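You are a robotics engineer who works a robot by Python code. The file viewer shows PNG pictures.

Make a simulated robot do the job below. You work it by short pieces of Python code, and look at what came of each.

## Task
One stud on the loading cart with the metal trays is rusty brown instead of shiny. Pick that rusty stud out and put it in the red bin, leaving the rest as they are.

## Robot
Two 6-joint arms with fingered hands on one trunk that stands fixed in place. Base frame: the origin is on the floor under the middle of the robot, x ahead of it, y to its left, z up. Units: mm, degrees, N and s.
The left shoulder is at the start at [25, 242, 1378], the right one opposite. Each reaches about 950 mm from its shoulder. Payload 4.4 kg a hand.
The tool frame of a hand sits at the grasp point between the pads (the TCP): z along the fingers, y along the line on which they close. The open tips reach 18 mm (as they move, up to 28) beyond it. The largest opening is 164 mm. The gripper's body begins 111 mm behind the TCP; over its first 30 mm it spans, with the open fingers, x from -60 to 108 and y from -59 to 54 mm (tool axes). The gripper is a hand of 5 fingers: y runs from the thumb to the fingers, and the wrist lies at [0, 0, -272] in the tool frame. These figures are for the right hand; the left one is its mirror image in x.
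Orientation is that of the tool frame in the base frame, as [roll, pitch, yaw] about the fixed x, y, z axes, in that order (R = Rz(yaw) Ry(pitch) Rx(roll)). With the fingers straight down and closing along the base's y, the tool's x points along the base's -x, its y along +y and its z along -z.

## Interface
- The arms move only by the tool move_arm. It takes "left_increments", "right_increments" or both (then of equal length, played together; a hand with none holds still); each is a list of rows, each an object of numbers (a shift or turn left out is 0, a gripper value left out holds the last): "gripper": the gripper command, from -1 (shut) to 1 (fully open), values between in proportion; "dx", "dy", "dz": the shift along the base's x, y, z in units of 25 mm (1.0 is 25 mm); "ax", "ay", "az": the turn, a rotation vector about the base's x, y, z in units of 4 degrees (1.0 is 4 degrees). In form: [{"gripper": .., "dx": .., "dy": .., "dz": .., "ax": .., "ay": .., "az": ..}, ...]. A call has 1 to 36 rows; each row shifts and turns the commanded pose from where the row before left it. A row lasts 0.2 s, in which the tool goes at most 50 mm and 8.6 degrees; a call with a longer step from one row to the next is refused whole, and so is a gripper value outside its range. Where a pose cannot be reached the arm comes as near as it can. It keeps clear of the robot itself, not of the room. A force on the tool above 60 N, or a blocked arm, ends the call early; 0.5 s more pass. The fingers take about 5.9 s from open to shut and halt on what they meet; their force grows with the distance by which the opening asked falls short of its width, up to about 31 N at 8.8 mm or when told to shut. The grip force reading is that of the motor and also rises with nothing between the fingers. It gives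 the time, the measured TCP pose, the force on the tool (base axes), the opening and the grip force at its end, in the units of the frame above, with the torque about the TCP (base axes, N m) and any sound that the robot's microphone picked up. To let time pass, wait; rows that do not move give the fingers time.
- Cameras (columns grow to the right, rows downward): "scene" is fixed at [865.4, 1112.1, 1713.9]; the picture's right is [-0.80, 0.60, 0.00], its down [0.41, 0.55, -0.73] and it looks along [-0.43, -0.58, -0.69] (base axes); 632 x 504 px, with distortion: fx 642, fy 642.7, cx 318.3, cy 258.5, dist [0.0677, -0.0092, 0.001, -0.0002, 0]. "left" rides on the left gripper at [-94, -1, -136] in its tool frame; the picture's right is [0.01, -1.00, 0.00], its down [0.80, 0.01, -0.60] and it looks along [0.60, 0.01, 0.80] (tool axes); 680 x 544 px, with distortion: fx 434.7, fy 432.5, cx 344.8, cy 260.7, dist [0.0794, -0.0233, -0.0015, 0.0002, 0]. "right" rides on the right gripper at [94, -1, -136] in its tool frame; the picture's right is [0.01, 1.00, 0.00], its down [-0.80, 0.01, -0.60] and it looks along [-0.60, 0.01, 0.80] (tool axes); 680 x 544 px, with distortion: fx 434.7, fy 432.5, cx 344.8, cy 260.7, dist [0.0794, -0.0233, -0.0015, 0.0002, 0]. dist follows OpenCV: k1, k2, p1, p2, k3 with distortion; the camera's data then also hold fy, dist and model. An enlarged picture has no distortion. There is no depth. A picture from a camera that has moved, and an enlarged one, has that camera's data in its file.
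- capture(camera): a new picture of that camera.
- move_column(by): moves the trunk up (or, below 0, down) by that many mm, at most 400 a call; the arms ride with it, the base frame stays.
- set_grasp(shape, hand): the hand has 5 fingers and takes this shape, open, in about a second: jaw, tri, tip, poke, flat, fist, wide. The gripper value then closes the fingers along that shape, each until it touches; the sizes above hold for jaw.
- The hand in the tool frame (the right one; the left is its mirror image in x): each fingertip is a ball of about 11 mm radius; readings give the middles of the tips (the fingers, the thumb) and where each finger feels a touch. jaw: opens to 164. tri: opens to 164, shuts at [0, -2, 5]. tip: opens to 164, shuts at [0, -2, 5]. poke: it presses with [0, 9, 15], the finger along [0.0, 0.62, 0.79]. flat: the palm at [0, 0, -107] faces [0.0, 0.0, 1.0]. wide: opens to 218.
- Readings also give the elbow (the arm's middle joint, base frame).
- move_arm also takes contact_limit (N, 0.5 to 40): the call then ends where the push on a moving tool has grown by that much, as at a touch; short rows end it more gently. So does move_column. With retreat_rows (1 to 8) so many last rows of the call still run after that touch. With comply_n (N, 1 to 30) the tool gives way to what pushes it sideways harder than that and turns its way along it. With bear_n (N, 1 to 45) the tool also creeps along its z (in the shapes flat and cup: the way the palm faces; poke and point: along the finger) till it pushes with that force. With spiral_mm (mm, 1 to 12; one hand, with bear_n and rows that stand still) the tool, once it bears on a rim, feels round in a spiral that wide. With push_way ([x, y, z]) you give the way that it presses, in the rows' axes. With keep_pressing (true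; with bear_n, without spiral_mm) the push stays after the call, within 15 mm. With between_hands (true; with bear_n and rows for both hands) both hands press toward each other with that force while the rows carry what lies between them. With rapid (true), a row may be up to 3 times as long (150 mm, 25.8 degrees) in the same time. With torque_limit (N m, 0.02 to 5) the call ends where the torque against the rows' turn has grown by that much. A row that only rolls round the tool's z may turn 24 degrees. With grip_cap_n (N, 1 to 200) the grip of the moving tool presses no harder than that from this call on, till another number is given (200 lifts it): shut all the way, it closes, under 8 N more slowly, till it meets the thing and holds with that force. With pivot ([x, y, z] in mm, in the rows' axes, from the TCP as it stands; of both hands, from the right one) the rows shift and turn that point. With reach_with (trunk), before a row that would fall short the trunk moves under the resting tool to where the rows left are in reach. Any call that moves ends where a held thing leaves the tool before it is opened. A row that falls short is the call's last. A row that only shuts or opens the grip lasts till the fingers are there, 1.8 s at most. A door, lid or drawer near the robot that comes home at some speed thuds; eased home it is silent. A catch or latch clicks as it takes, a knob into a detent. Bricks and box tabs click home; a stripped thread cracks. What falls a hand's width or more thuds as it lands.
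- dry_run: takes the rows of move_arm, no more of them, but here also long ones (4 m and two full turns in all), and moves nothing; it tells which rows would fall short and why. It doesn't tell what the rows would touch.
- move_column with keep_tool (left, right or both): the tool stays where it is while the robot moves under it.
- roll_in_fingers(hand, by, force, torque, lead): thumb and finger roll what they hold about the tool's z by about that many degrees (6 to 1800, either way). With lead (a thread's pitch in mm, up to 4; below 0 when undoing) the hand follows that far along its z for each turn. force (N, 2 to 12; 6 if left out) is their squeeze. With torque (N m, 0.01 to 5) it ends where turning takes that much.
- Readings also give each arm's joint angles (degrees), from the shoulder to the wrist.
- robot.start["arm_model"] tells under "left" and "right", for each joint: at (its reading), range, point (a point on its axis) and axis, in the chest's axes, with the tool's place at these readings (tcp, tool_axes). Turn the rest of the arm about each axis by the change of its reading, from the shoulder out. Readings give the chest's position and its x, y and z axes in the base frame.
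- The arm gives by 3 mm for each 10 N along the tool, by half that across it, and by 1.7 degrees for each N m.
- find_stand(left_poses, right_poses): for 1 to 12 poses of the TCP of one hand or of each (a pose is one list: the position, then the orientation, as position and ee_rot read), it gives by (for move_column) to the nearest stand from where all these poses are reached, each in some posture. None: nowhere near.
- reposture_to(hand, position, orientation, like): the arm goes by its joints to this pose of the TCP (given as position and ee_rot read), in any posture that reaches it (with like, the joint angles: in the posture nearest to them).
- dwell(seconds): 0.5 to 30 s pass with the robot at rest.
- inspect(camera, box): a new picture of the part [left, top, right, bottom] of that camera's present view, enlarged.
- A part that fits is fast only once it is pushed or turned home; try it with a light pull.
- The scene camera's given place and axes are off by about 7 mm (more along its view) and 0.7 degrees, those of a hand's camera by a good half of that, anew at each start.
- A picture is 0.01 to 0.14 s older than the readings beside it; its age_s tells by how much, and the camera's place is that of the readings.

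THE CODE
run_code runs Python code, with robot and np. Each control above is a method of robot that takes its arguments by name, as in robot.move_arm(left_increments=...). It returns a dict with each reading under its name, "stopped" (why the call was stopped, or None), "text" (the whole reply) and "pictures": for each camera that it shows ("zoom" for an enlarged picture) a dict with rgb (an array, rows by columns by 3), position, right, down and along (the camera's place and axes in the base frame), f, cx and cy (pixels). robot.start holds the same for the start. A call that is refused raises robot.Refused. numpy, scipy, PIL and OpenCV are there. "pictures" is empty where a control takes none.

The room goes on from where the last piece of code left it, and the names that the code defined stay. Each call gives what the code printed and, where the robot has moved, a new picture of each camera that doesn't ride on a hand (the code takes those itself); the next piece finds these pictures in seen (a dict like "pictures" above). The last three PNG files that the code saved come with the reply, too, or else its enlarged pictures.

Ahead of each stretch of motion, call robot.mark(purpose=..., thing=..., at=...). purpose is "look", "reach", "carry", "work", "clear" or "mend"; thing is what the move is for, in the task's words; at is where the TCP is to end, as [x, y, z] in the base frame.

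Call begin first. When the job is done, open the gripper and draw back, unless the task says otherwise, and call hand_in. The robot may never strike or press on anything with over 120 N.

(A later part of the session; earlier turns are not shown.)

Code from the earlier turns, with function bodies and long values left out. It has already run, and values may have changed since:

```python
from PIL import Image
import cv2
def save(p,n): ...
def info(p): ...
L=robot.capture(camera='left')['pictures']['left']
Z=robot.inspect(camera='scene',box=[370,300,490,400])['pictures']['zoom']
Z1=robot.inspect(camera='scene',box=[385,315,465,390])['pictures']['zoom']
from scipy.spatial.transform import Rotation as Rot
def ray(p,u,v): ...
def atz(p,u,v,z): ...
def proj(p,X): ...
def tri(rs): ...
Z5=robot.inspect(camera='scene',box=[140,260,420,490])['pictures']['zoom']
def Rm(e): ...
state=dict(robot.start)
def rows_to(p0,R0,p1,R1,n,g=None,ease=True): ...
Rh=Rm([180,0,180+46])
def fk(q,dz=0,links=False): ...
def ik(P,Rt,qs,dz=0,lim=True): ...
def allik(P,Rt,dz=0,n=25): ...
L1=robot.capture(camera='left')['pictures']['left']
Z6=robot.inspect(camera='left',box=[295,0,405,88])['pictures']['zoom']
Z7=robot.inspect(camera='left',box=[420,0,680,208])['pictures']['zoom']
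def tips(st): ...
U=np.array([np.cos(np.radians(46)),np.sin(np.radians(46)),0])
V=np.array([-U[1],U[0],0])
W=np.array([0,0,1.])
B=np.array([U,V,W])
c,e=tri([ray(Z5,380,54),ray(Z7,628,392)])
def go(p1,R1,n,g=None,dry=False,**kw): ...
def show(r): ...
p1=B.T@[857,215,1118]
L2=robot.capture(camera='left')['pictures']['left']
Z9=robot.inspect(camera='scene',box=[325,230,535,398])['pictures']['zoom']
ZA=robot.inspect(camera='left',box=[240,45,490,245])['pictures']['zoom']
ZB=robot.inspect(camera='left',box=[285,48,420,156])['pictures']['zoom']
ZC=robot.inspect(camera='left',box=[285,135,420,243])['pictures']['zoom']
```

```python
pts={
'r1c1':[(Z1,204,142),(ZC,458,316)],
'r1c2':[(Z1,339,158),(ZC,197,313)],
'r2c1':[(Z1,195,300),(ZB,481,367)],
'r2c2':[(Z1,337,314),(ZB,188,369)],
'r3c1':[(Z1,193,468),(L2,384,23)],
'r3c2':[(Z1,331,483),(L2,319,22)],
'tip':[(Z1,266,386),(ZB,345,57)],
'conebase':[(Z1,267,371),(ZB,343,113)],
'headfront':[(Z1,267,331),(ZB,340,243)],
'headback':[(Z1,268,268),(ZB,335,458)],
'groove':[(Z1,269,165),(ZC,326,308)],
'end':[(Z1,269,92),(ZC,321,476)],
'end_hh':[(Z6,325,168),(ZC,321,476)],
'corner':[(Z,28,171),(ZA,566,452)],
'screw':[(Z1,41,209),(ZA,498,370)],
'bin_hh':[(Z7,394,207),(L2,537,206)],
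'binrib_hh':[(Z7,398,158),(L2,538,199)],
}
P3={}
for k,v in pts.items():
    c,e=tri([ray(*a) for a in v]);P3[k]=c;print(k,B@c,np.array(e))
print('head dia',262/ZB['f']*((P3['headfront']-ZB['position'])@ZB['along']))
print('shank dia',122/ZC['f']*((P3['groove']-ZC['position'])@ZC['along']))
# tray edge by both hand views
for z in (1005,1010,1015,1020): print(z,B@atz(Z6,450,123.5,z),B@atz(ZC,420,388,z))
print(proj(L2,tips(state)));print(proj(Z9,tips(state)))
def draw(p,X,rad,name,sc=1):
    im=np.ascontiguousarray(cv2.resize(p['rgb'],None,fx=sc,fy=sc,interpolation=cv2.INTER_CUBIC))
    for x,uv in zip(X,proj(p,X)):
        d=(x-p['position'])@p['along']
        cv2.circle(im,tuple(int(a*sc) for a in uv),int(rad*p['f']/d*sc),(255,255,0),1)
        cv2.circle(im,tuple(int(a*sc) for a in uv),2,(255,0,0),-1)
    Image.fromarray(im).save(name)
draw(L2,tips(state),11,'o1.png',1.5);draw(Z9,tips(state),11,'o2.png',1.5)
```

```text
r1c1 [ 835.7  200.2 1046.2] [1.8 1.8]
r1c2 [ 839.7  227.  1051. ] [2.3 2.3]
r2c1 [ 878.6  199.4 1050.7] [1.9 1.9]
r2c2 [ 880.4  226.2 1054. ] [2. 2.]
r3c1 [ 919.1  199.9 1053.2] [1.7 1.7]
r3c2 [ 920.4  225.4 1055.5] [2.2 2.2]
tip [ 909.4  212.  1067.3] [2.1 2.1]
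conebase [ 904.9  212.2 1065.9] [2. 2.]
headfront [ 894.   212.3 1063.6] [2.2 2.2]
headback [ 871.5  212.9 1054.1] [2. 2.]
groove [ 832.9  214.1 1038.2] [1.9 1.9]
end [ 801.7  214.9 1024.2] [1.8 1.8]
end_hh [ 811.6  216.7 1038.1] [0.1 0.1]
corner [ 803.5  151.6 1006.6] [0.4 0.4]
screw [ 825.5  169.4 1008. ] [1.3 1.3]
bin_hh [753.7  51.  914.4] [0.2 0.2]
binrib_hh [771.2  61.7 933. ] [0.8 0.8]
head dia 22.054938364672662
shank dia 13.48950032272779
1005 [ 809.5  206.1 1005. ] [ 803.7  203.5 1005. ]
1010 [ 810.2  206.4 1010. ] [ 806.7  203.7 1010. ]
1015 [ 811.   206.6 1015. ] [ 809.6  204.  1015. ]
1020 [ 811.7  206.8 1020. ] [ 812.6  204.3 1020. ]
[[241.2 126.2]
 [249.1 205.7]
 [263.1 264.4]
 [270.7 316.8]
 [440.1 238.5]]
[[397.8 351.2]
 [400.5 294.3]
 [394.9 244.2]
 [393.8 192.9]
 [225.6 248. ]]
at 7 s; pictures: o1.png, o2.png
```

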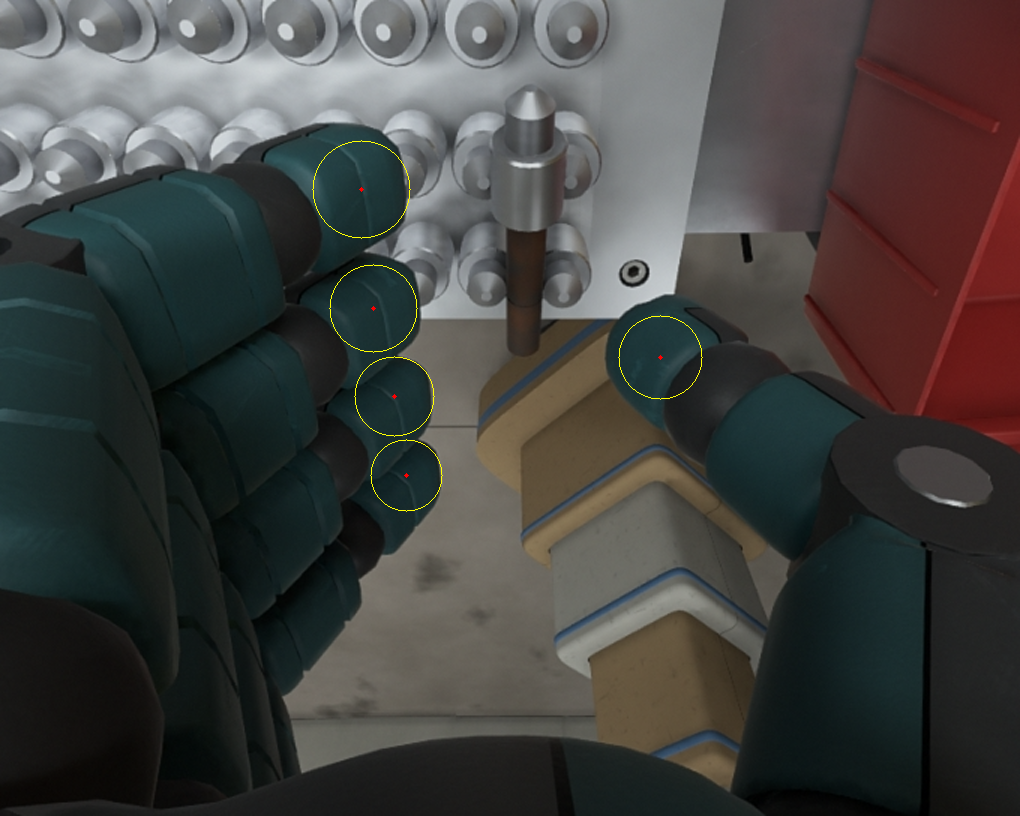

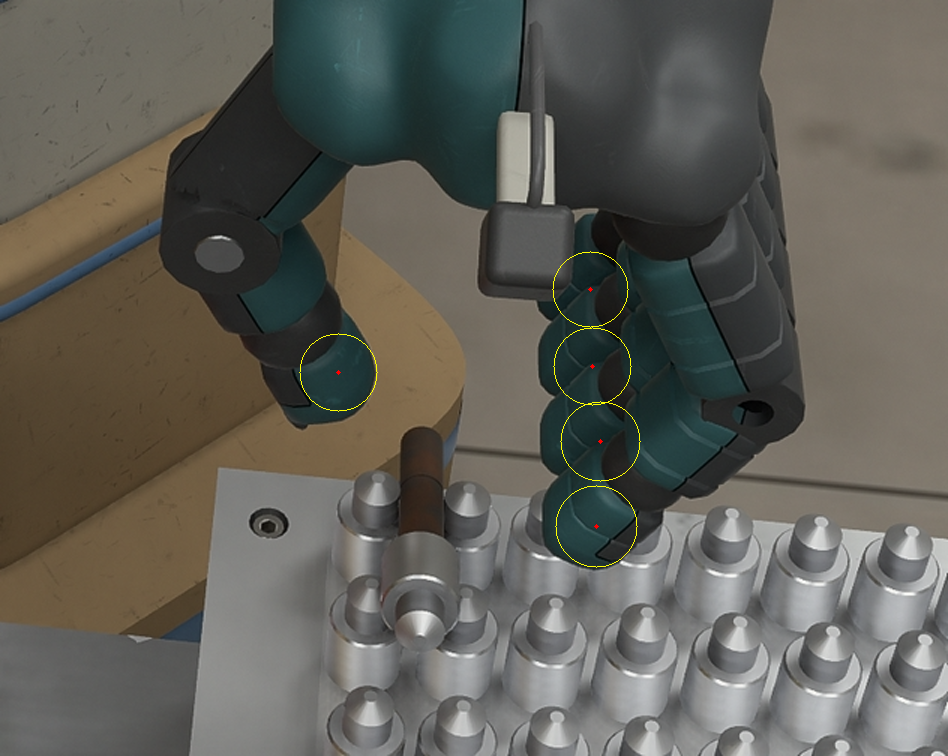

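```python
Rg=Rot.from_rotvec(U*np.radians(4))*Rh
print(Rg.apply([0,1,0])*100)
p2=B.T@[883,215,1088]
robot.mark(purpose='reach',thing='rusty stud',at=(B.T@[883,215,1068]).tolist())
r=go(p2,Rg,6)
L3=robot.capture(camera='left')['pictures']['left']; draw(L3,tips(state),11,'l3.png',1.5)
ZD=robot.inspect(camera='left',box=[255,135,455,295])['pictures']['zoom']; save(ZD,'zd.png')
ZE=robot.inspect(camera='scene',box=[365,305,490,405])['pictures']['zoom']; save(ZE,'ze.png')
```

```text
[-71.8  69.3   7. ]
t: 8.6
left_position: [460.7, 787.9, 1087.8]
left_ee_rot: [175.8, 0.0, -133.8]
left_force: [0.6, 0.3, -0.9]
left_wrist_torque: [-0.04, -0.01, 0.0]
left_width: 45.0
left_gripper_force: 0.0
left_shape: tip
left_fingertips: [[-43.4, 33.4, 6.3], [-14.2, 35.1, 5.5], [13.6, 33.6, 6.1], [43.4, 33.9, 6.2], [-0.1, -36.4, 3.4]]
left_joint angles: [57.1, 65.0, 0.0, 14.5, -148.0, 93.8, -90.9]
left_elbow: [255.1, 519.8, 1365.0]
left joints allow a turn about the tool's z of: [80.0, -260.0] 
stopped None
tcp uvz [ 886.8  215.9 1087.8]
[[ 930.1  249.8 1084. ]
 [ 900.9  251.4 1084.9]
 [ 873.1  249.8 1084.2]
 [ 843.3  250.  1084.1]
 [ 887.   179.9 1081.7]]
at 9 s; pictures: scene, l3.png, zd.png, ze.png
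```

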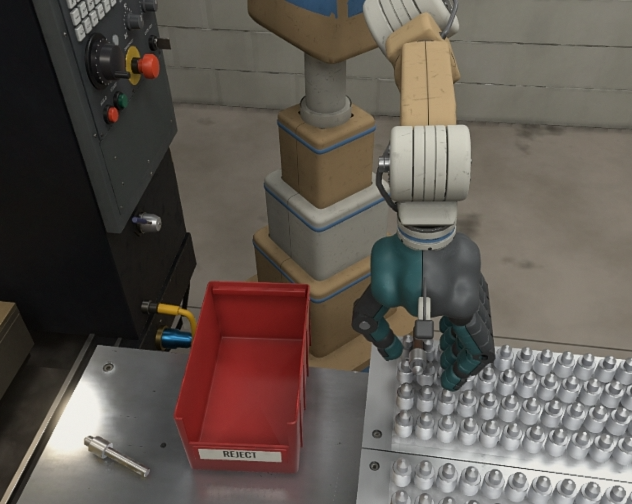

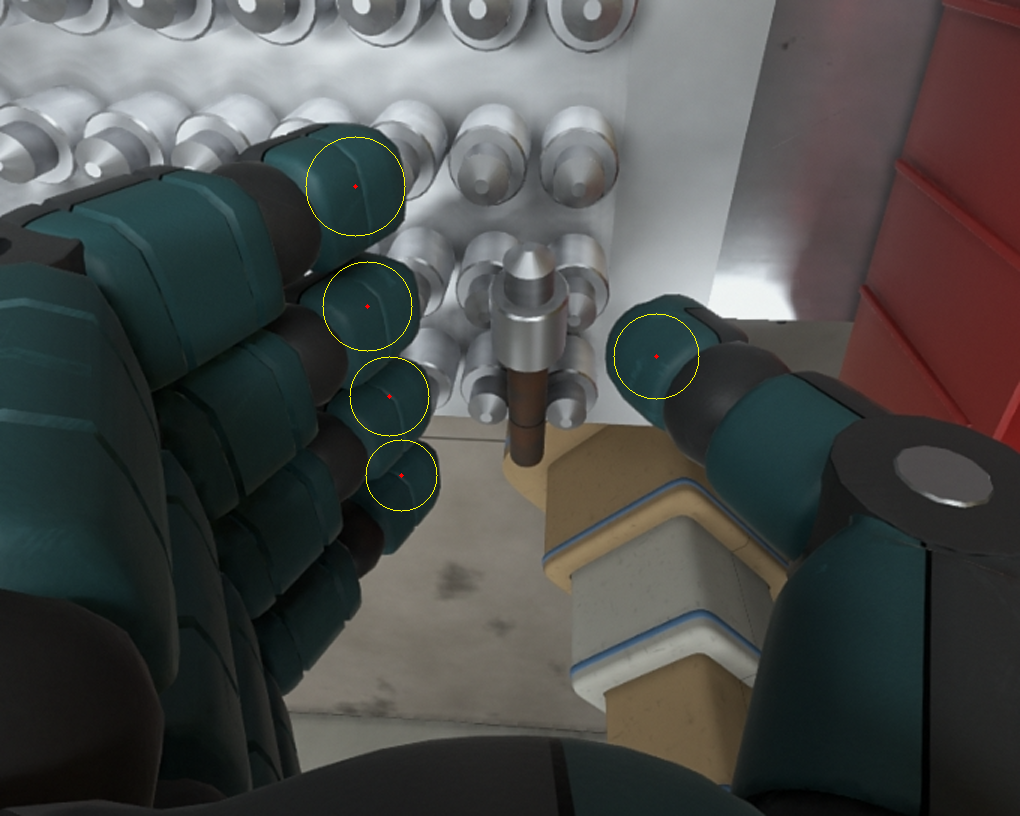

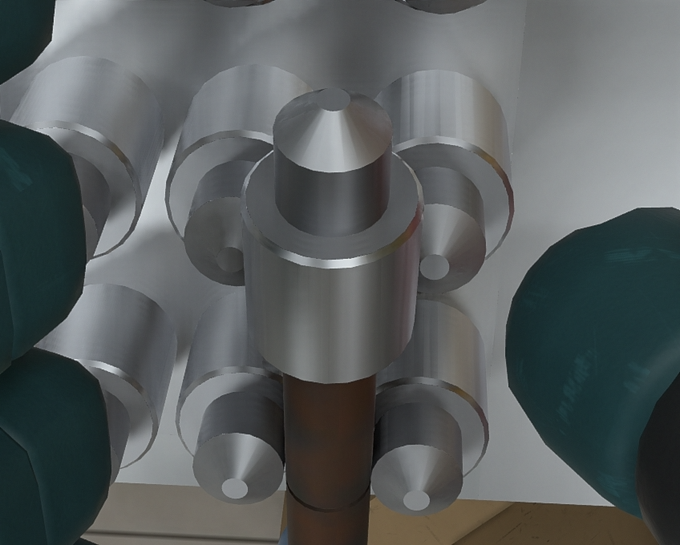

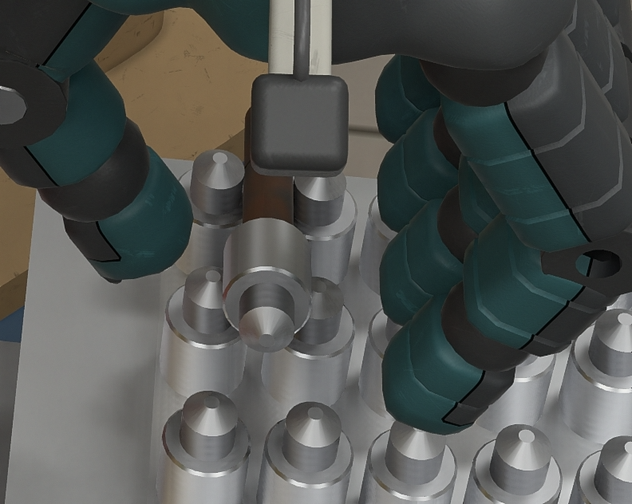

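```python
for nm,Lx,p,e in [('L0',L,[325.3,365.4,1309.2],[179.9,.1,-180]),('L1',L1,[366.4,692.5,1127.7],[-180,-.3,-134]),('L2',L2,[437.8,767.5,1118.2],[180,0,-134.1]),('L3',L3,state['left_position'],state['left_ee_rot'])]:
    Ri=Rm(e).inv();print(nm,Ri.apply(Lx['position']-np.array(p)),Ri.apply(Lx['along'])*100,Ri.apply(Lx['right'])*100,B@Lx['position'])
new={'r1c1':(ZD,416,501),'r1c2':(ZD,235,488.5),'r2c1':(ZD,434,266.5),'r2c2':(ZD,231,259),'tip':(ZD,334,99),'conebase':(ZD,332.5,130),'headfront':(ZD,333,203),'headback':(ZD,331,323),'r3c1':(L3,578/1.5,188/1.5),'r3c2':(L3,482/1.5,186/1.5)}
for k,a in new.items():
    c,e=tri([ray(*pts[k][1]),ray(*a)]);print(k,B@c,np.array(e))
for z in (1044,1048,1052,1056):
    print(z)
    for k1,k2 in (('r1c1','r1c2'),('r2c1','r2c2'),('r1c1','r2c1')):
        print('  ',k1,k2,[round(float(np.linalg.norm(atz(*a,z)-atz(*b,z))),2) for a,b in ((pts[k1][0],pts[k2][0]),(pts[k1][1],pts[k2][1]),(new[k1],new[k2]))])
    print('  r2c1',B@atz(*pts['r2c1'][1],z),B@atz(*new['r2c1'],z))
print(robot.dry_run(left_increments=[dict(dz=-1.),dict(dz=3.),dict(dx=6.,dy=-6.)])['text'])
```

```text
L0 [ -93.9   -0.2 -135.9] [60.1  0.7 79.9] [   1.3 -100.    -0.1] [ 553.6  -47.9 1445.3]
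L1 [ -94.3    0.3 -135.4] [59.7  0.6 80.2] [   1.1 -100.    -0. ] [ 847.6  217.7 1262.6]
L2 [ -93.9   -1.1 -135.4] [60.   0.7 80. ] [   1.3 -100.    -0.1] [ 950.1  217.  1253.6]
L3 [ -92.8   -1.8 -134.4] [59.9  0.5 80.1] [   1.2 -100.    -0.3] [ 979.6  204.6 1221.7]
r1c1 [ 840.7  201.9 1053.6] [0.4 0.4]
r1c2 [ 840.7  228.8 1052.2] [0.5 0.5]
r2c1 [ 880.   201.  1052.8] [0.4 0.4]
r2c2 [ 879.9  227.8 1052.2] [0.5 0.5]
tip [ 909.6  213.5 1066.9] [0.5 0.5]
conebase [ 905.1  213.7 1065.4] [0.5 0.5]
headfront [ 893.9  213.9 1062. ] [0.6 0.6]
headback [ 872.6  214.4 1055.8] [0.5 0.5]
r3c1 [ 919.3  201.4 1052.2] [0.1 0.1]
r3c2 [ 920.   227.  1053.1] [0.7 0.7]
1044
   r1c1 r1c2 [26.75, 28.09, 28.17]
   r2c1 r2c2 [27.2, 28.1, 28.14]
   r1c1 r2c1 [39.81, 41.43, 42.02]
  r2c1 [ 877.   200.7 1044. ] [ 874.6  200.3 1044. ]
1048
   r1c1 r1c2 [26.59, 27.56, 27.54]
   r2c1 r2c2 [27.03, 27.56, 27.5]
   r1c1 r2c1 [39.57, 40.64, 41.07]
  r2c1 [ 878.4  201.  1048. ] [ 877.   200.4 1048. ]
1052
   r1c1 r1c2 [26.43, 27.02, 26.9]
   r2c1 r2c2 [26.87, 27.03, 26.87]
   r1c1 r2c1 [39.33, 39.85, 40.13]
  r2c1 [ 879.8  201.3 1052. ] [ 879.3  200.5 1052. ]
1056
   r1c1 r1c2 [26.27, 26.48, 26.27]
   r2c1 r2c2 [26.71, 26.49, 26.24]
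   r1c1 r2c1 [39.09, 39.06, 39.18]
  r2c1 [ 881.2  201.6 1056. ] [ 881.7  200.6 1056. ]
left hand would fall short: row 3 (row 3: the arm is stretched; short by 51.0 mm and 0.0 degrees; no clear posture reaches the last pose from here; it does with the tool turned by [11.0, -10.0, -1.0] degrees about the base axes; with reach_with the robot looks for a place from which the rows are in reach)
left fingertips at the last pose, as now bent (base frame): [[613.0, 687.0, 1137.0], [592.0, 666.0, 1136.0], [573.0, 646.0, 1136.0], [553.0, 625.0, 1136.0], [634.0, 607.0, 1134.0]]
at 9 s; pictures: scene
```

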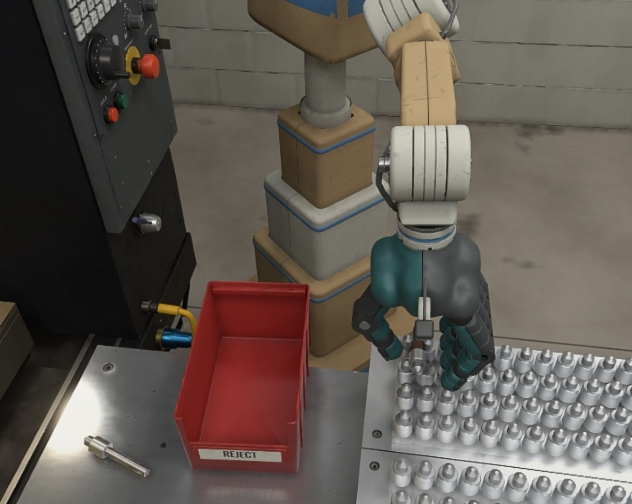

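```python
def row(duvz=(0,0,0),g=None,rv=(0,0,0)):
    d=B.T@np.array(duvz,float)/25;a=B.T@np.array(rv,float)/4
    r=dict(dx=d[0],dy=d[1],dz=d[2],ax=a[0],ay=a[1],az=a[2]);r={k:float(v) for k,v in r.items()}
    if g is not None:r['gripper']=g
    return r
rows=[row((-0.7,-0.7,-5),g=-0.45),row((-0.7,-0.7,-5)),row((-0.4,-0.4,-4)),row((0,0,-2.5))]+[row((0,0,-1))]*7
robot.mark(purpose='reach',thing='rusty stud',at=(B.T@[885,214,1065]).tolist())
r=robot.move_arm(left_increments=rows,contact_limit=3);state.update(r);show(r)
L4=robot.capture(camera='left')['pictures']['left']; draw(L4,tips(state),11,'l4.png',1.5)
ZF=robot.inspect(camera='left',box=[255,165,455,325])['pictures']['zoom']; save(ZF,'zf.png')
ZG=robot.inspect(camera='scene',box=[365,315,490,415])['pictures']['zoom']; save(ZG,'zg.png')
```

```text
t: 11.1
left_position: [460.8, 784.0, 1067.3]
left_ee_rot: [175.7, 0.1, -133.8]
left_force: [-0.6, 0.7, 0.8]
left_wrist_torque: [0.04, 0.07, -0.01]
left_width: 45.0
left_gripper_force: 0.1
left_shape: tip
left_fingertips: [[-43.4, 33.4, 6.3], [-14.2, 35.1, 5.5], [13.6, 33.6, 6.1], [43.4, 33.9, 6.2], [-0.1, -36.4, 3.4]]
left_touch: [-, -, -, [45.1, 36.1, 19.2], -]
left_joint angles: [53.1, 64.2, 0.0, 17.9, -145.5, 93.5, -89.1]
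left_elbow: [249.1, 520.9, 1349.0]
left joints allow a turn about the tool's z of: [80.0, -260.0]
stopped in row 10 (left hand): the force on the tool changed by as much as was asked; the commanded pose now lies on the row's line, as far along as the tool got 
stopped stopped in row 10 (left hand): the force on the tool changed by as much as was asked; the commanded pose now lies on the row's line, as far along as the tool got
tcp uvz [ 884.1  213.1 1067.3]
[[ 927.3  247.1 1063.6]
 [ 898.1  248.6 1064.5]
 [ 870.3  247.1 1063.7]
 [ 840.5  247.3 1063.6]
 [ 884.3  177.1 1061.2]]
at 11 s; pictures: scene, l4.png, zf.png, zg.png
```

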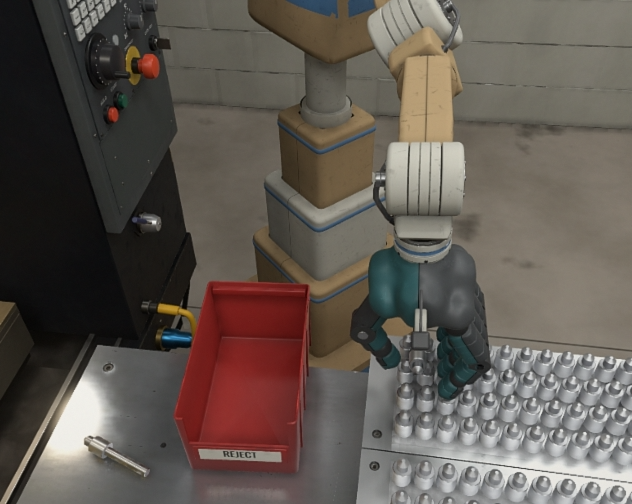

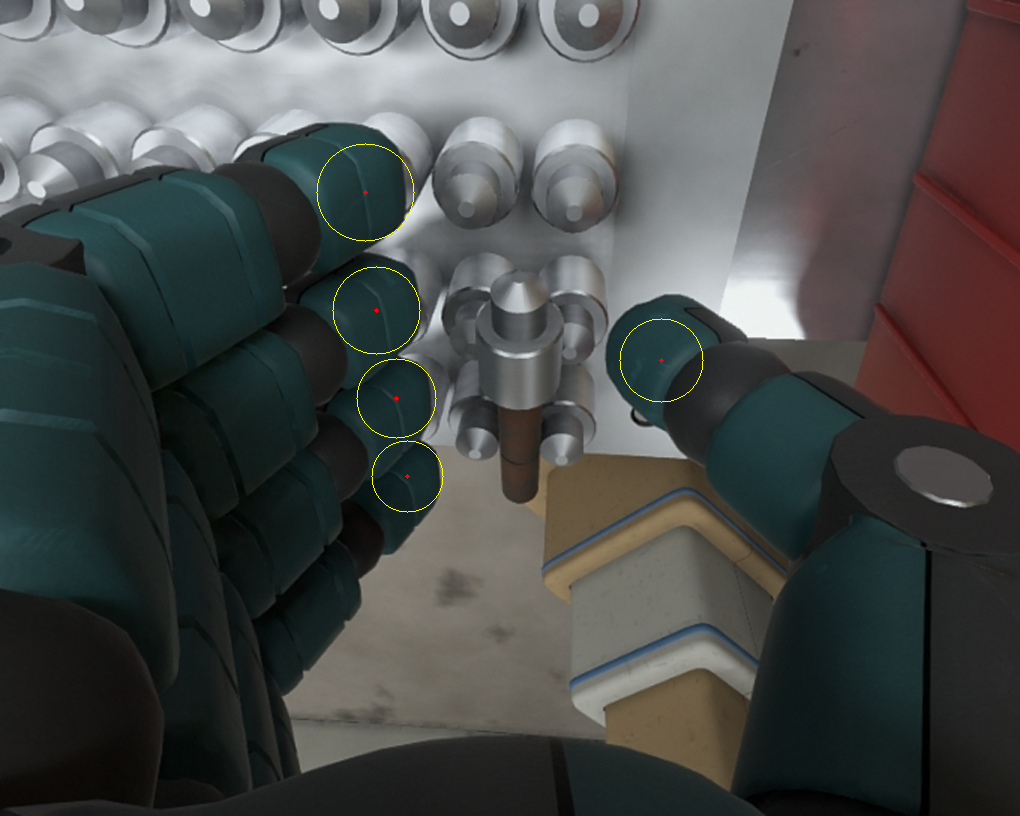

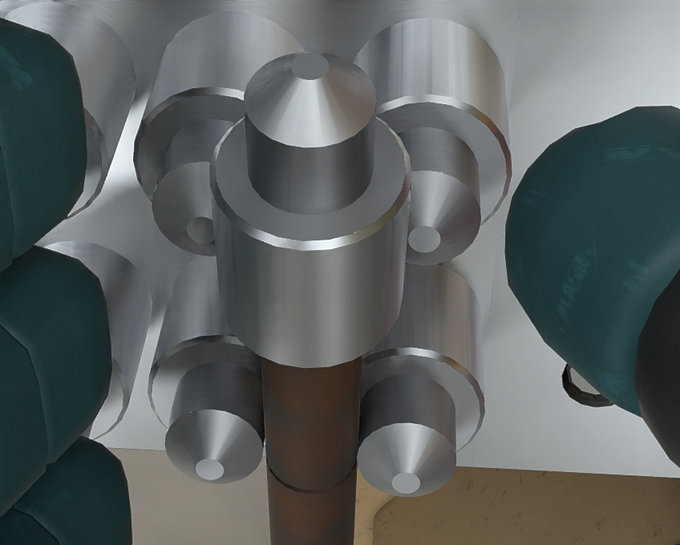

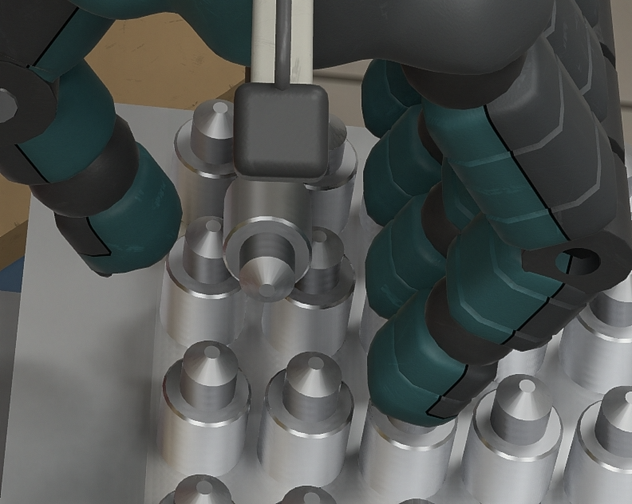

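```python
robot.mark(purpose='reach',thing='rusty stud',at=(B.T@[884.5,214,1068.5]).tolist())
rows=[row((0.3,0.8,1.3),g=-0.84),row(g=-0.84)]+[row()]*6
r=robot.move_arm(left_increments=rows);state.update(r);show(r)
L5=robot.capture(camera='left')['pictures']['left']; save(L5,'l5.png')
ZH=robot.inspect(camera='left',box=[235,165,465,349])['pictures']['zoom']; save(ZH,'zh.png')
ZI=robot.inspect(camera='scene',box=[365,315,490,415])['pictures']['zoom']; save(ZI,'zi.png')
```

```text
t: 13.1
left_position: [460.3, 784.2, 1068.8]
left_ee_rot: [175.8, 0.0, -133.8]
left_force: [0.6, -0.5, 1.0]
left_mean force: [0.51, -0.56, 0.96]
left_wrist_torque: [-0.05, 0.07, -0.04]
left_width: 15.4
left_gripper_force: 12.3
left_shape: tip
left_fingertips: [[-42.6, 17.0, 5.7], [-14.3, 16.9, 5.5], [13.6, 17.3, 5.0], [42.8, 17.4, 6.5], [-0.4, -19.3, 1.6]]
left_touch: [-, [-12.9, 8.9, 8.1], [12.3, 9.7, 10.7], -, [-0.4, -8.4, 6.7]]
left_joint angles: [53.6, 64.3, 0.0, 17.3, -145.8, 93.4, -89.5]
left_elbow: [251.7, 521.1, 1347.8]
left joints allow a turn about the tool's z of: [80.0, -260.0] 
stopped None
tcp uvz [ 883.9  213.6 1068.8]
[[ 926.4  231.2 1064.4]
 [ 898.1  230.9 1064.6]
 [ 870.2  231.2 1065.1]
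 [ 841.   231.3 1063.6]
 [ 884.3  194.5 1065.8]]
at 13 s; pictures: scene, l5.png, zh.png, zi.png
```

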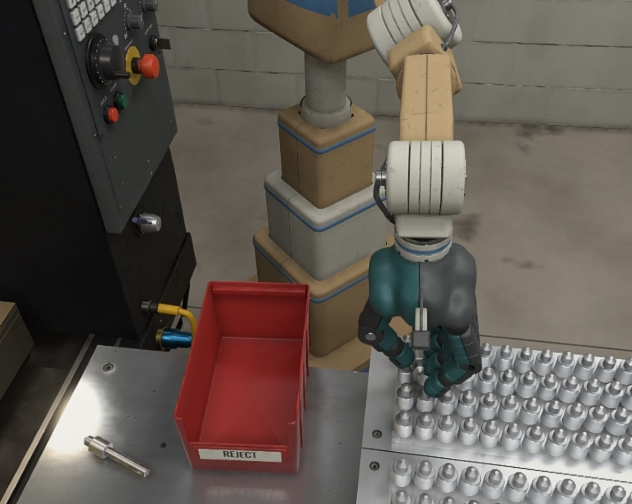

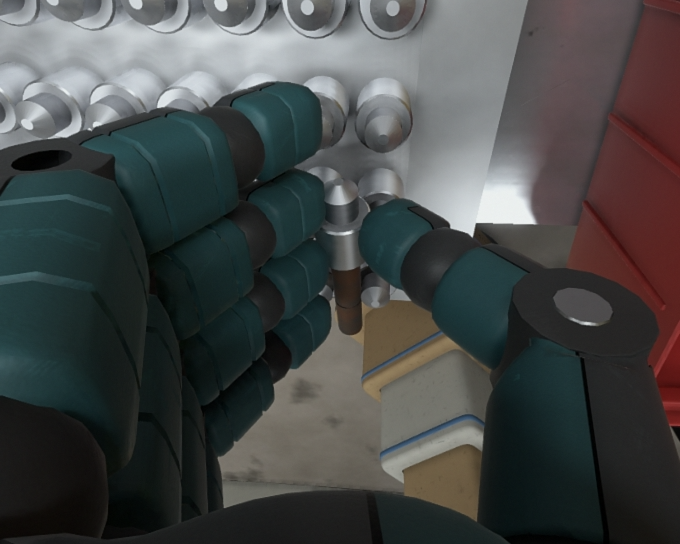

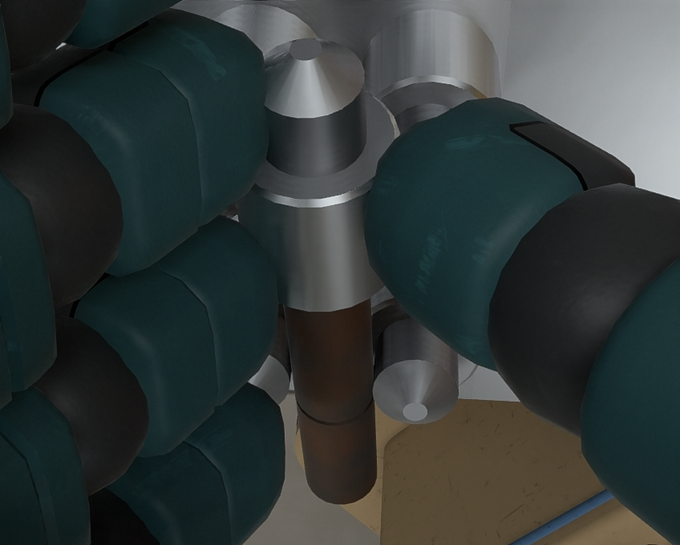

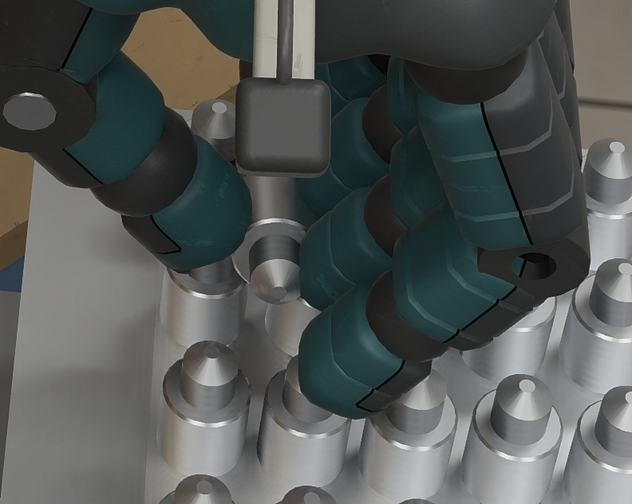

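```python
for nm,a,b in [('tip before',(ZF,310,66),(ZG,266,289)),('tip now',(ZH,306,49),(ZI,276,292)),('r1c1 before',(ZF,405,483),(ZG,220,108)),('r1c1 now',(ZH,415,411),(ZI,219,108))]:
    c,e=tri([ray(*a),ray(*b)]);print(nm,B@c,np.array(e),B@atz(*a,1066 if 'tip' in nm else 1051),B@atz(*b,1066 if 'tip' in nm else 1051))
print('bin rim',[B@atz(Z5,*q,1040) for q in [(160,48),(380,54),(352,358),(84,346)]])
for z in (915,925,935):
    print(z,'bin bottom front',[B@atz(Z5,*q,z) for q in [(122,459),(355,468)]],'inner back',[B@atz(Z5,*q,z) for q in [(187,170),(366,177)]],'table edge',B@atz(Z5,450,241,z),B@atz(ZA,640,298,z))
print('front lip',[B@atz(Z5,*q,z) for z in (975,990) for q in [(115,399),(333,407)]])
print('table edge L5',[B@atz(L5,530,224,z) for z in (915,925,935)])
```

```text
tip before [ 912.7  211.  1072.7] [1.7 1.7] [ 909.4  213.2 1066. ] [ 907.6  209.9 1066. ]
tip now [ 912.3  213.8 1071.7] [2. 2.] [ 909.4  216.4 1066. ] [ 908.2  212.4 1066. ]
r1c1 before [ 817.8  200.7 1027.4] [1. 1.] [ 838.5  201.5 1051. ] [ 838.9  198.3 1051. ]
r1c1 now [ 813.3  200.6 1021.9] [0.8 0.8] [ 838.9  201.4 1051. ] [ 838.9  198.1 1051. ]
bin rim [array([ 763.2,  -92.7, 1040. ]), array([ 750.,   53., 1040.]), array([ 980.6,   69.6, 1040. ]), array([ 991.8,  -77. , 1040. ])]
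915 bin bottom front [array([990.1, -73.3, 915. ]), array([977.9,  68.1, 915. ])] inner back [array([763.3, -87.5, 915. ]), array([753.2,  42. , 915. ])] table edge [802.1 107.9 915. ] [802.8 112.2 915. ]
925 bin bottom front [array([995.3, -70.5, 925. ]), array([983.2,  69.2, 925. ])] inner back [array([771.3, -84.5, 925. ]), array([761.3,  43.3, 925. ])] table edge [809.6 108.4 925. ] [807.2 115.3 925. ]
935 bin bottom front [array([1000.4,  -67.7,  935. ]), array([988.5,  70.2, 935. ])] inner back [array([779.3, -81.6, 935. ]), array([769.4,  44.7, 935. ])] table edge [817.1 108.9 935. ] [811.5 118.4 935. ]
front lip [array([984.7, -70.7, 975. ]), array([973.6,  55.9, 975. ]), array([993.1, -66.3, 990. ]), array([982.3,  57.8, 990. ])]
table edge L5 [array([802.6,  87.9, 915. ]), array([808.7,  91.9, 925. ]), array([814.8,  95.9, 935. ])]
at 13 s; pictures: none, as the robot has not moved
```

```python
rows=[row(g=-1.),row((0,0,2)),row((-0.5,0,4)),row((-1,0,7)),row((-1.5,0,9)),row((-2,0,9)),row((-2,0,7))]
print(robot.dry_run(left_increments=rows)['text'])
robot.mark(purpose='carry',thing='rusty stud',at=(B.T@[877,214,1107]).tolist())
r=robot.move_arm(left_increments=rows,grip_cap_n=22);state.update(r);show(r)
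L6=robot.capture(camera='left')['pictures']['left']; save(L6,'l6.png')
ZJ=robot.inspect(camera='left',box=[235,165,465,349])['pictures']['zoom']; save(ZJ,'zj.png')
ZK=robot.inspect(camera='scene',box=[310,215,540,400])['pictures']['zoom']; save(ZK,'zk.png')
```

```text
every row is in reach
left fingertips at the last pose, as now bent (base frame): [[470.0, 819.0, 1105.0], [449.0, 798.0, 1105.0], [430.0, 778.0, 1105.0], [410.0, 757.0, 1105.0], [466.0, 762.0, 1106.0]]
t: 14.6
left_position: [457.4, 782.1, 1085.4]
left_ee_rot: [175.7, 0.1, -133.8]
left_force: [-0.1, 0.1, -0.5]
left_wrist_torque: [-0.04, -0.01, 0.0]
left_width: 5.4
left_gripper_force: 0.1
left_shape: tip
left_fingertips: [[-43.8, 10.5, 6.2], [-14.6, 10.9, 6.0], [13.9, 10.5, 6.3], [43.5, 11.7, 6.3], [0.2, -11.4, 0.2]]
left_joint angles: [49.3, 65.7, 0.0, 25.7, -142.0, 97.9, -86.3]
left_elbow: [232.0, 530.6, 1339.5]
left joints allow a turn about the tool's z of: [80.0, -260.0]
stopped in row 5 (left hand): the held thing left the tool; the commanded pose is now the measured one 
stopped stopped in row 5 (left hand): the held thing left the tool; the commanded pose is now the measured one
tcp uvz [ 880.3  214.3 1085.4]
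[[ 924.1  225.4 1080.1]
 [ 894.9  225.6 1080.3]
 [ 866.4  225.2 1079.9]
 [ 836.8  226.3 1079.9]
 [ 880.2  202.9 1084.3]]
at 15 s; pictures: scene, l6.png, zj.png, zk.png
```

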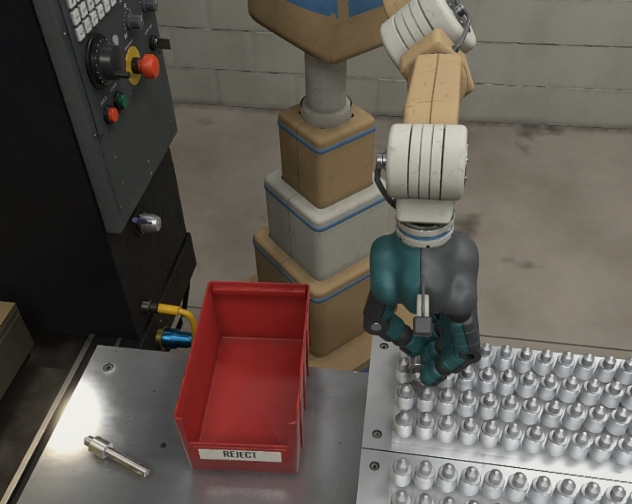

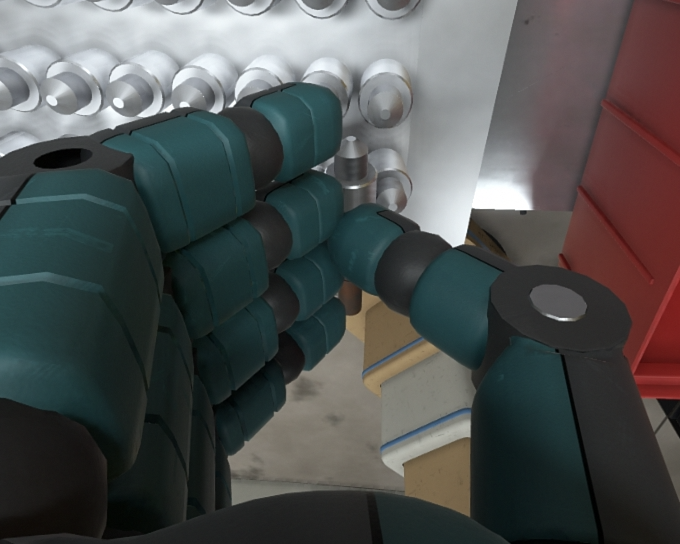

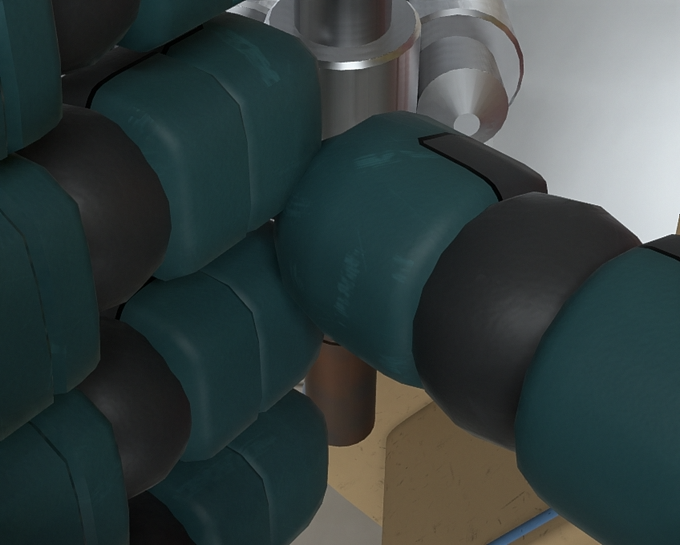

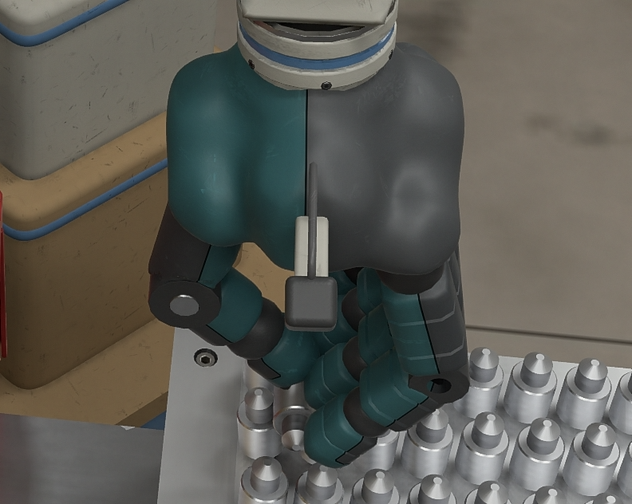

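```python
print('tip',B@atz(L6,352,141,1066),'r2c1',B@atz(ZJ,467,124,1051),'end',B@atz(ZJ,339,419,1036))
def Rtool(tilt,yaw=0):
    t=np.radians(tilt)
    y=np.cos(t)*U+np.sin(t)*W;z=np.sin(t)*U-np.cos(t)*W;x=np.cross(y,z)
    return Rot.from_rotvec(W*np.radians(yaw))*Rot.from_matrix(np.array([x,y,z]).T)
Re=Rtool(16.5,-1)
from scipy.interpolate import PchipInterpolator
def path_rows(ts,ps,ss,R0,R1,n,g=None):
    # ps in uvz, ss = share of the turn
    t=np.linspace(0,1,n+1);t=0.5*t+0.5*(3*t**2-2*t**3)
    Pp=PchipInterpolator(ts,np.array(ps,float))(t);Sx=PchipInterpolator(ts,ss)(t)
    rv=B@(R1*R0.inv()).as_rotvec(degrees=True)
    rows=[row(Pp[i+1]-Pp[i],g,rv*(Sx[i+1]-Sx[i])) for i in range(n)]
    poses=[(B.T@Pp[i],Rot.from_rotvec(B.T@rv*Sx[i],degrees=True)*R0) for i in range(n+1)]
    return rows,poses
cur=B@state['left_position']
rows,poses=path_rows([0,.15,.5,1],[cur,[872,214.5,1104],[854,215,1110],[843,215,1099]],[0,.02,.45,1],Rm(state['left_ee_rot']),Re,20,g=0.46)
print(robot.dry_run(left_increments=rows)['text'])
print(robot.dry_run(left_increments=rows+[row((13,0,-45)),row((-5,0,50)),row((20,-225,0)),row((0,0,-150),rv=(0,12,4))])['text'])
q=np.array(state['left_joint angles'])
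for P,Rt in poses[::2]+[(B.T@[856,215,1054],Re),(B.T@[870,-11,1100],Rtool(16,4)),(B.T@[875,-11,1000],Rtool(8,4)),(B.T@[875,-11,945],Rtool(4,4))]:
    q,e=ik(P,Rt,q);print(B@P,q,round(e,1),fk(q,links=True)[2][3])
```

```text
tip [ 912.8  214.3 1066. ] r2c1 [ 877.1  196.9 1051. ] end [ 802.   217.2 1036. ]
every row is in reach
left fingertips at the last pose, as now bent (base frame): [[467.0, 731.0, 1099.0], [447.0, 751.0, 1099.0], [427.0, 771.0, 1098.0], [407.0, 791.0, 1098.0], [421.0, 745.0, 1098.0]]
every row is in reach
left fingertips at the last pose, as now bent (base frame): [[649.0, 597.0, 951.0], [627.0, 616.0, 951.0], [606.0, 634.0, 951.0], [584.0, 653.0, 951.0], [602.0, 608.0, 955.0]]
[ 880.3  214.3 1085.4] [  59.8   63.9    0.    10.  -150.6   91.4  -91.8] 0.3 [ 264.9  513.4 1372.7]
[ 876.7  214.4 1095.4] [  52.5   65.2    0.    22.1 -144.9   97.3  -88.1] 0.0 [ 244.9  526.3 1348.8]
[ 871.9  214.5 1104.1] [  48.2   66.4    0.    29.6 -141.1  100.5  -86.5] 0.0 [ 230.   534.8 1338. ]
[ 865.9  214.7 1107.1] [  41.6   67.9    0.    39.4 -135.9  102.3  -89. ] 0.0 [ 207.1  545.8 1323.1]
[ 859.3  214.9 1109.2] [  33.3   70.5    0.    50.9 -129.6  101.7  -97.9] 0.0 [ 175.   559.3 1312.1]
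[ 854.  215. 1110.] [  26.1   73.4    0.    59.6 -123.8   98.7 -108.4] 0.0 [ 144.9  570.8 1311. ]
[ 850.2  215.  1109.3] [  20.5   76.2    0.    65.2 -119.1   94.8 -117.5] 0.0 [ 121.6  578.7 1315.7]
[ 847.   215.  1107.5] [  15.4   78.9    0.    69.3 -114.6   90.3 -126.6] 0.0 [ 101.2  584.9 1323.7]
[ 844.8  215.  1104.7] [  11.    81.2    0.    72.1 -110.7   85.7 -135.2] 0.0 [  85.1  589.2 1332.6]
[ 843.5  215.  1101.7] [   7.6   83.     0.    73.7 -107.6   81.9 -142.7] 0.0 [  74.   591.7 1340. ]
[ 843.  215. 1099.] [   5.4   84.1    0.    74.4 -105.6   79.2 -148.4] 0.0 [  67.3  593.  1344.9]
[ 856.  215. 1054.] [   9.    76.8    0.    69.4 -112.8   78.7 -151.9] 0.0 [  83.   584.5 1303.8]
[ 870.  -11. 1100.] [  43.9   50.9    0.    60.8 -147.5   99.6 -143.2] 0.0 [ 262.2  484.5 1259.2]
[ 875.  -11. 1000.] [  49.8   45.6    0.    35.4 -149.9   88.2 -152.3] 0.0 [ 294.9  453.2 1264.7]
[875. -11. 945.] [  58.8   42.9    0.    10.1 -152.1   75.2 -160.2] 8.9 [ 328.1  426.9 1300.1]
at 15 s; pictures: scene
```

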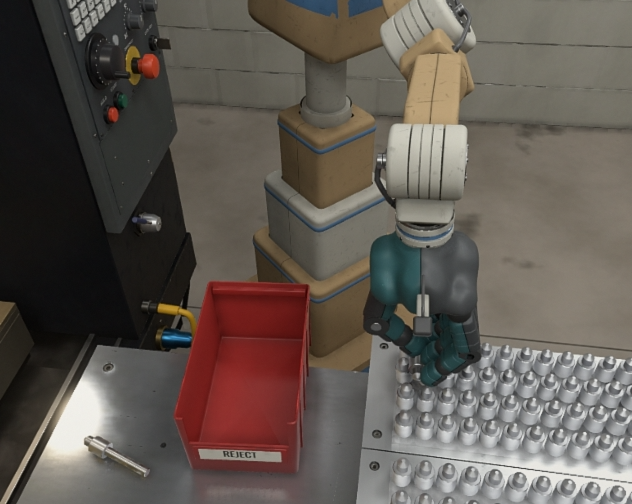

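```python
Re=Rtool(13,-1)
rows,poses=path_rows([0,.15,.5,1],[cur,[873,214.5,1100],[857,215,1104],[847,215,1097]],[0,.02,.45,1],Rm(state['left_ee_rot']),Re,20,g=0.46)
t=robot.dry_run(left_increments=rows)['text'];assert 'every row' in t
robot.mark(purpose='mend',thing='rusty stud',at=(B.T@[847,215,1097]).tolist())
r=robot.move_arm(left_increments=rows);state.update(r);show(r)
L7=robot.capture(camera='left')['pictures']['left']; draw(L7,tips(state),11,'l7.png',1.5)
ZL=robot.inspect(camera='left',box=[190,70,490,310])['pictures']['zoom']; save(ZL,'zl.png')
ZM=robot.inspect(camera='scene',box=[355,285,505,405])['pictures']['zoom']; save(ZM,'zm.png')
```

```text
t: 19.8
left_position: [431.6, 753.9, 1098.9]
left_ee_rot: [167.2, 0.1, 135.1]
left_force: [-0.1, 0.0, -1.0]
left_wrist_torque: [0.02, 0.03, -0.03]
left_width: 121.2
left_gripper_force: 0.0
left_shape: tip
left_fingertips: [[-43.1, 71.2, 7.5], [-14.0, 71.1, 6.1], [14.1, 70.7, 7.0], [43.1, 70.6, 7.0], [-0.6, -73.5, 3.8]]
left_joint angles: [8.2, 83.4, 0.0, 71.8, -104.7, 83.7, -150.6]
left_elbow: [74.2, 592.0, 1340.3]
left joints allow a turn about the tool's z of: [20.0, -320.0] 
stopped None
tcp uvz [ 842.1  213.2 1098.9]
[[ 912.5  169.  1107.4]
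 [ 912.6  198.1 1108.7]
 [ 912.8  226.2 1107.7]
 [ 913.2  255.2 1107.6]
 [ 771.3  213.7 1078.9]]
at 20 s; pictures: scene, l7.png, zl.png, zm.png
```

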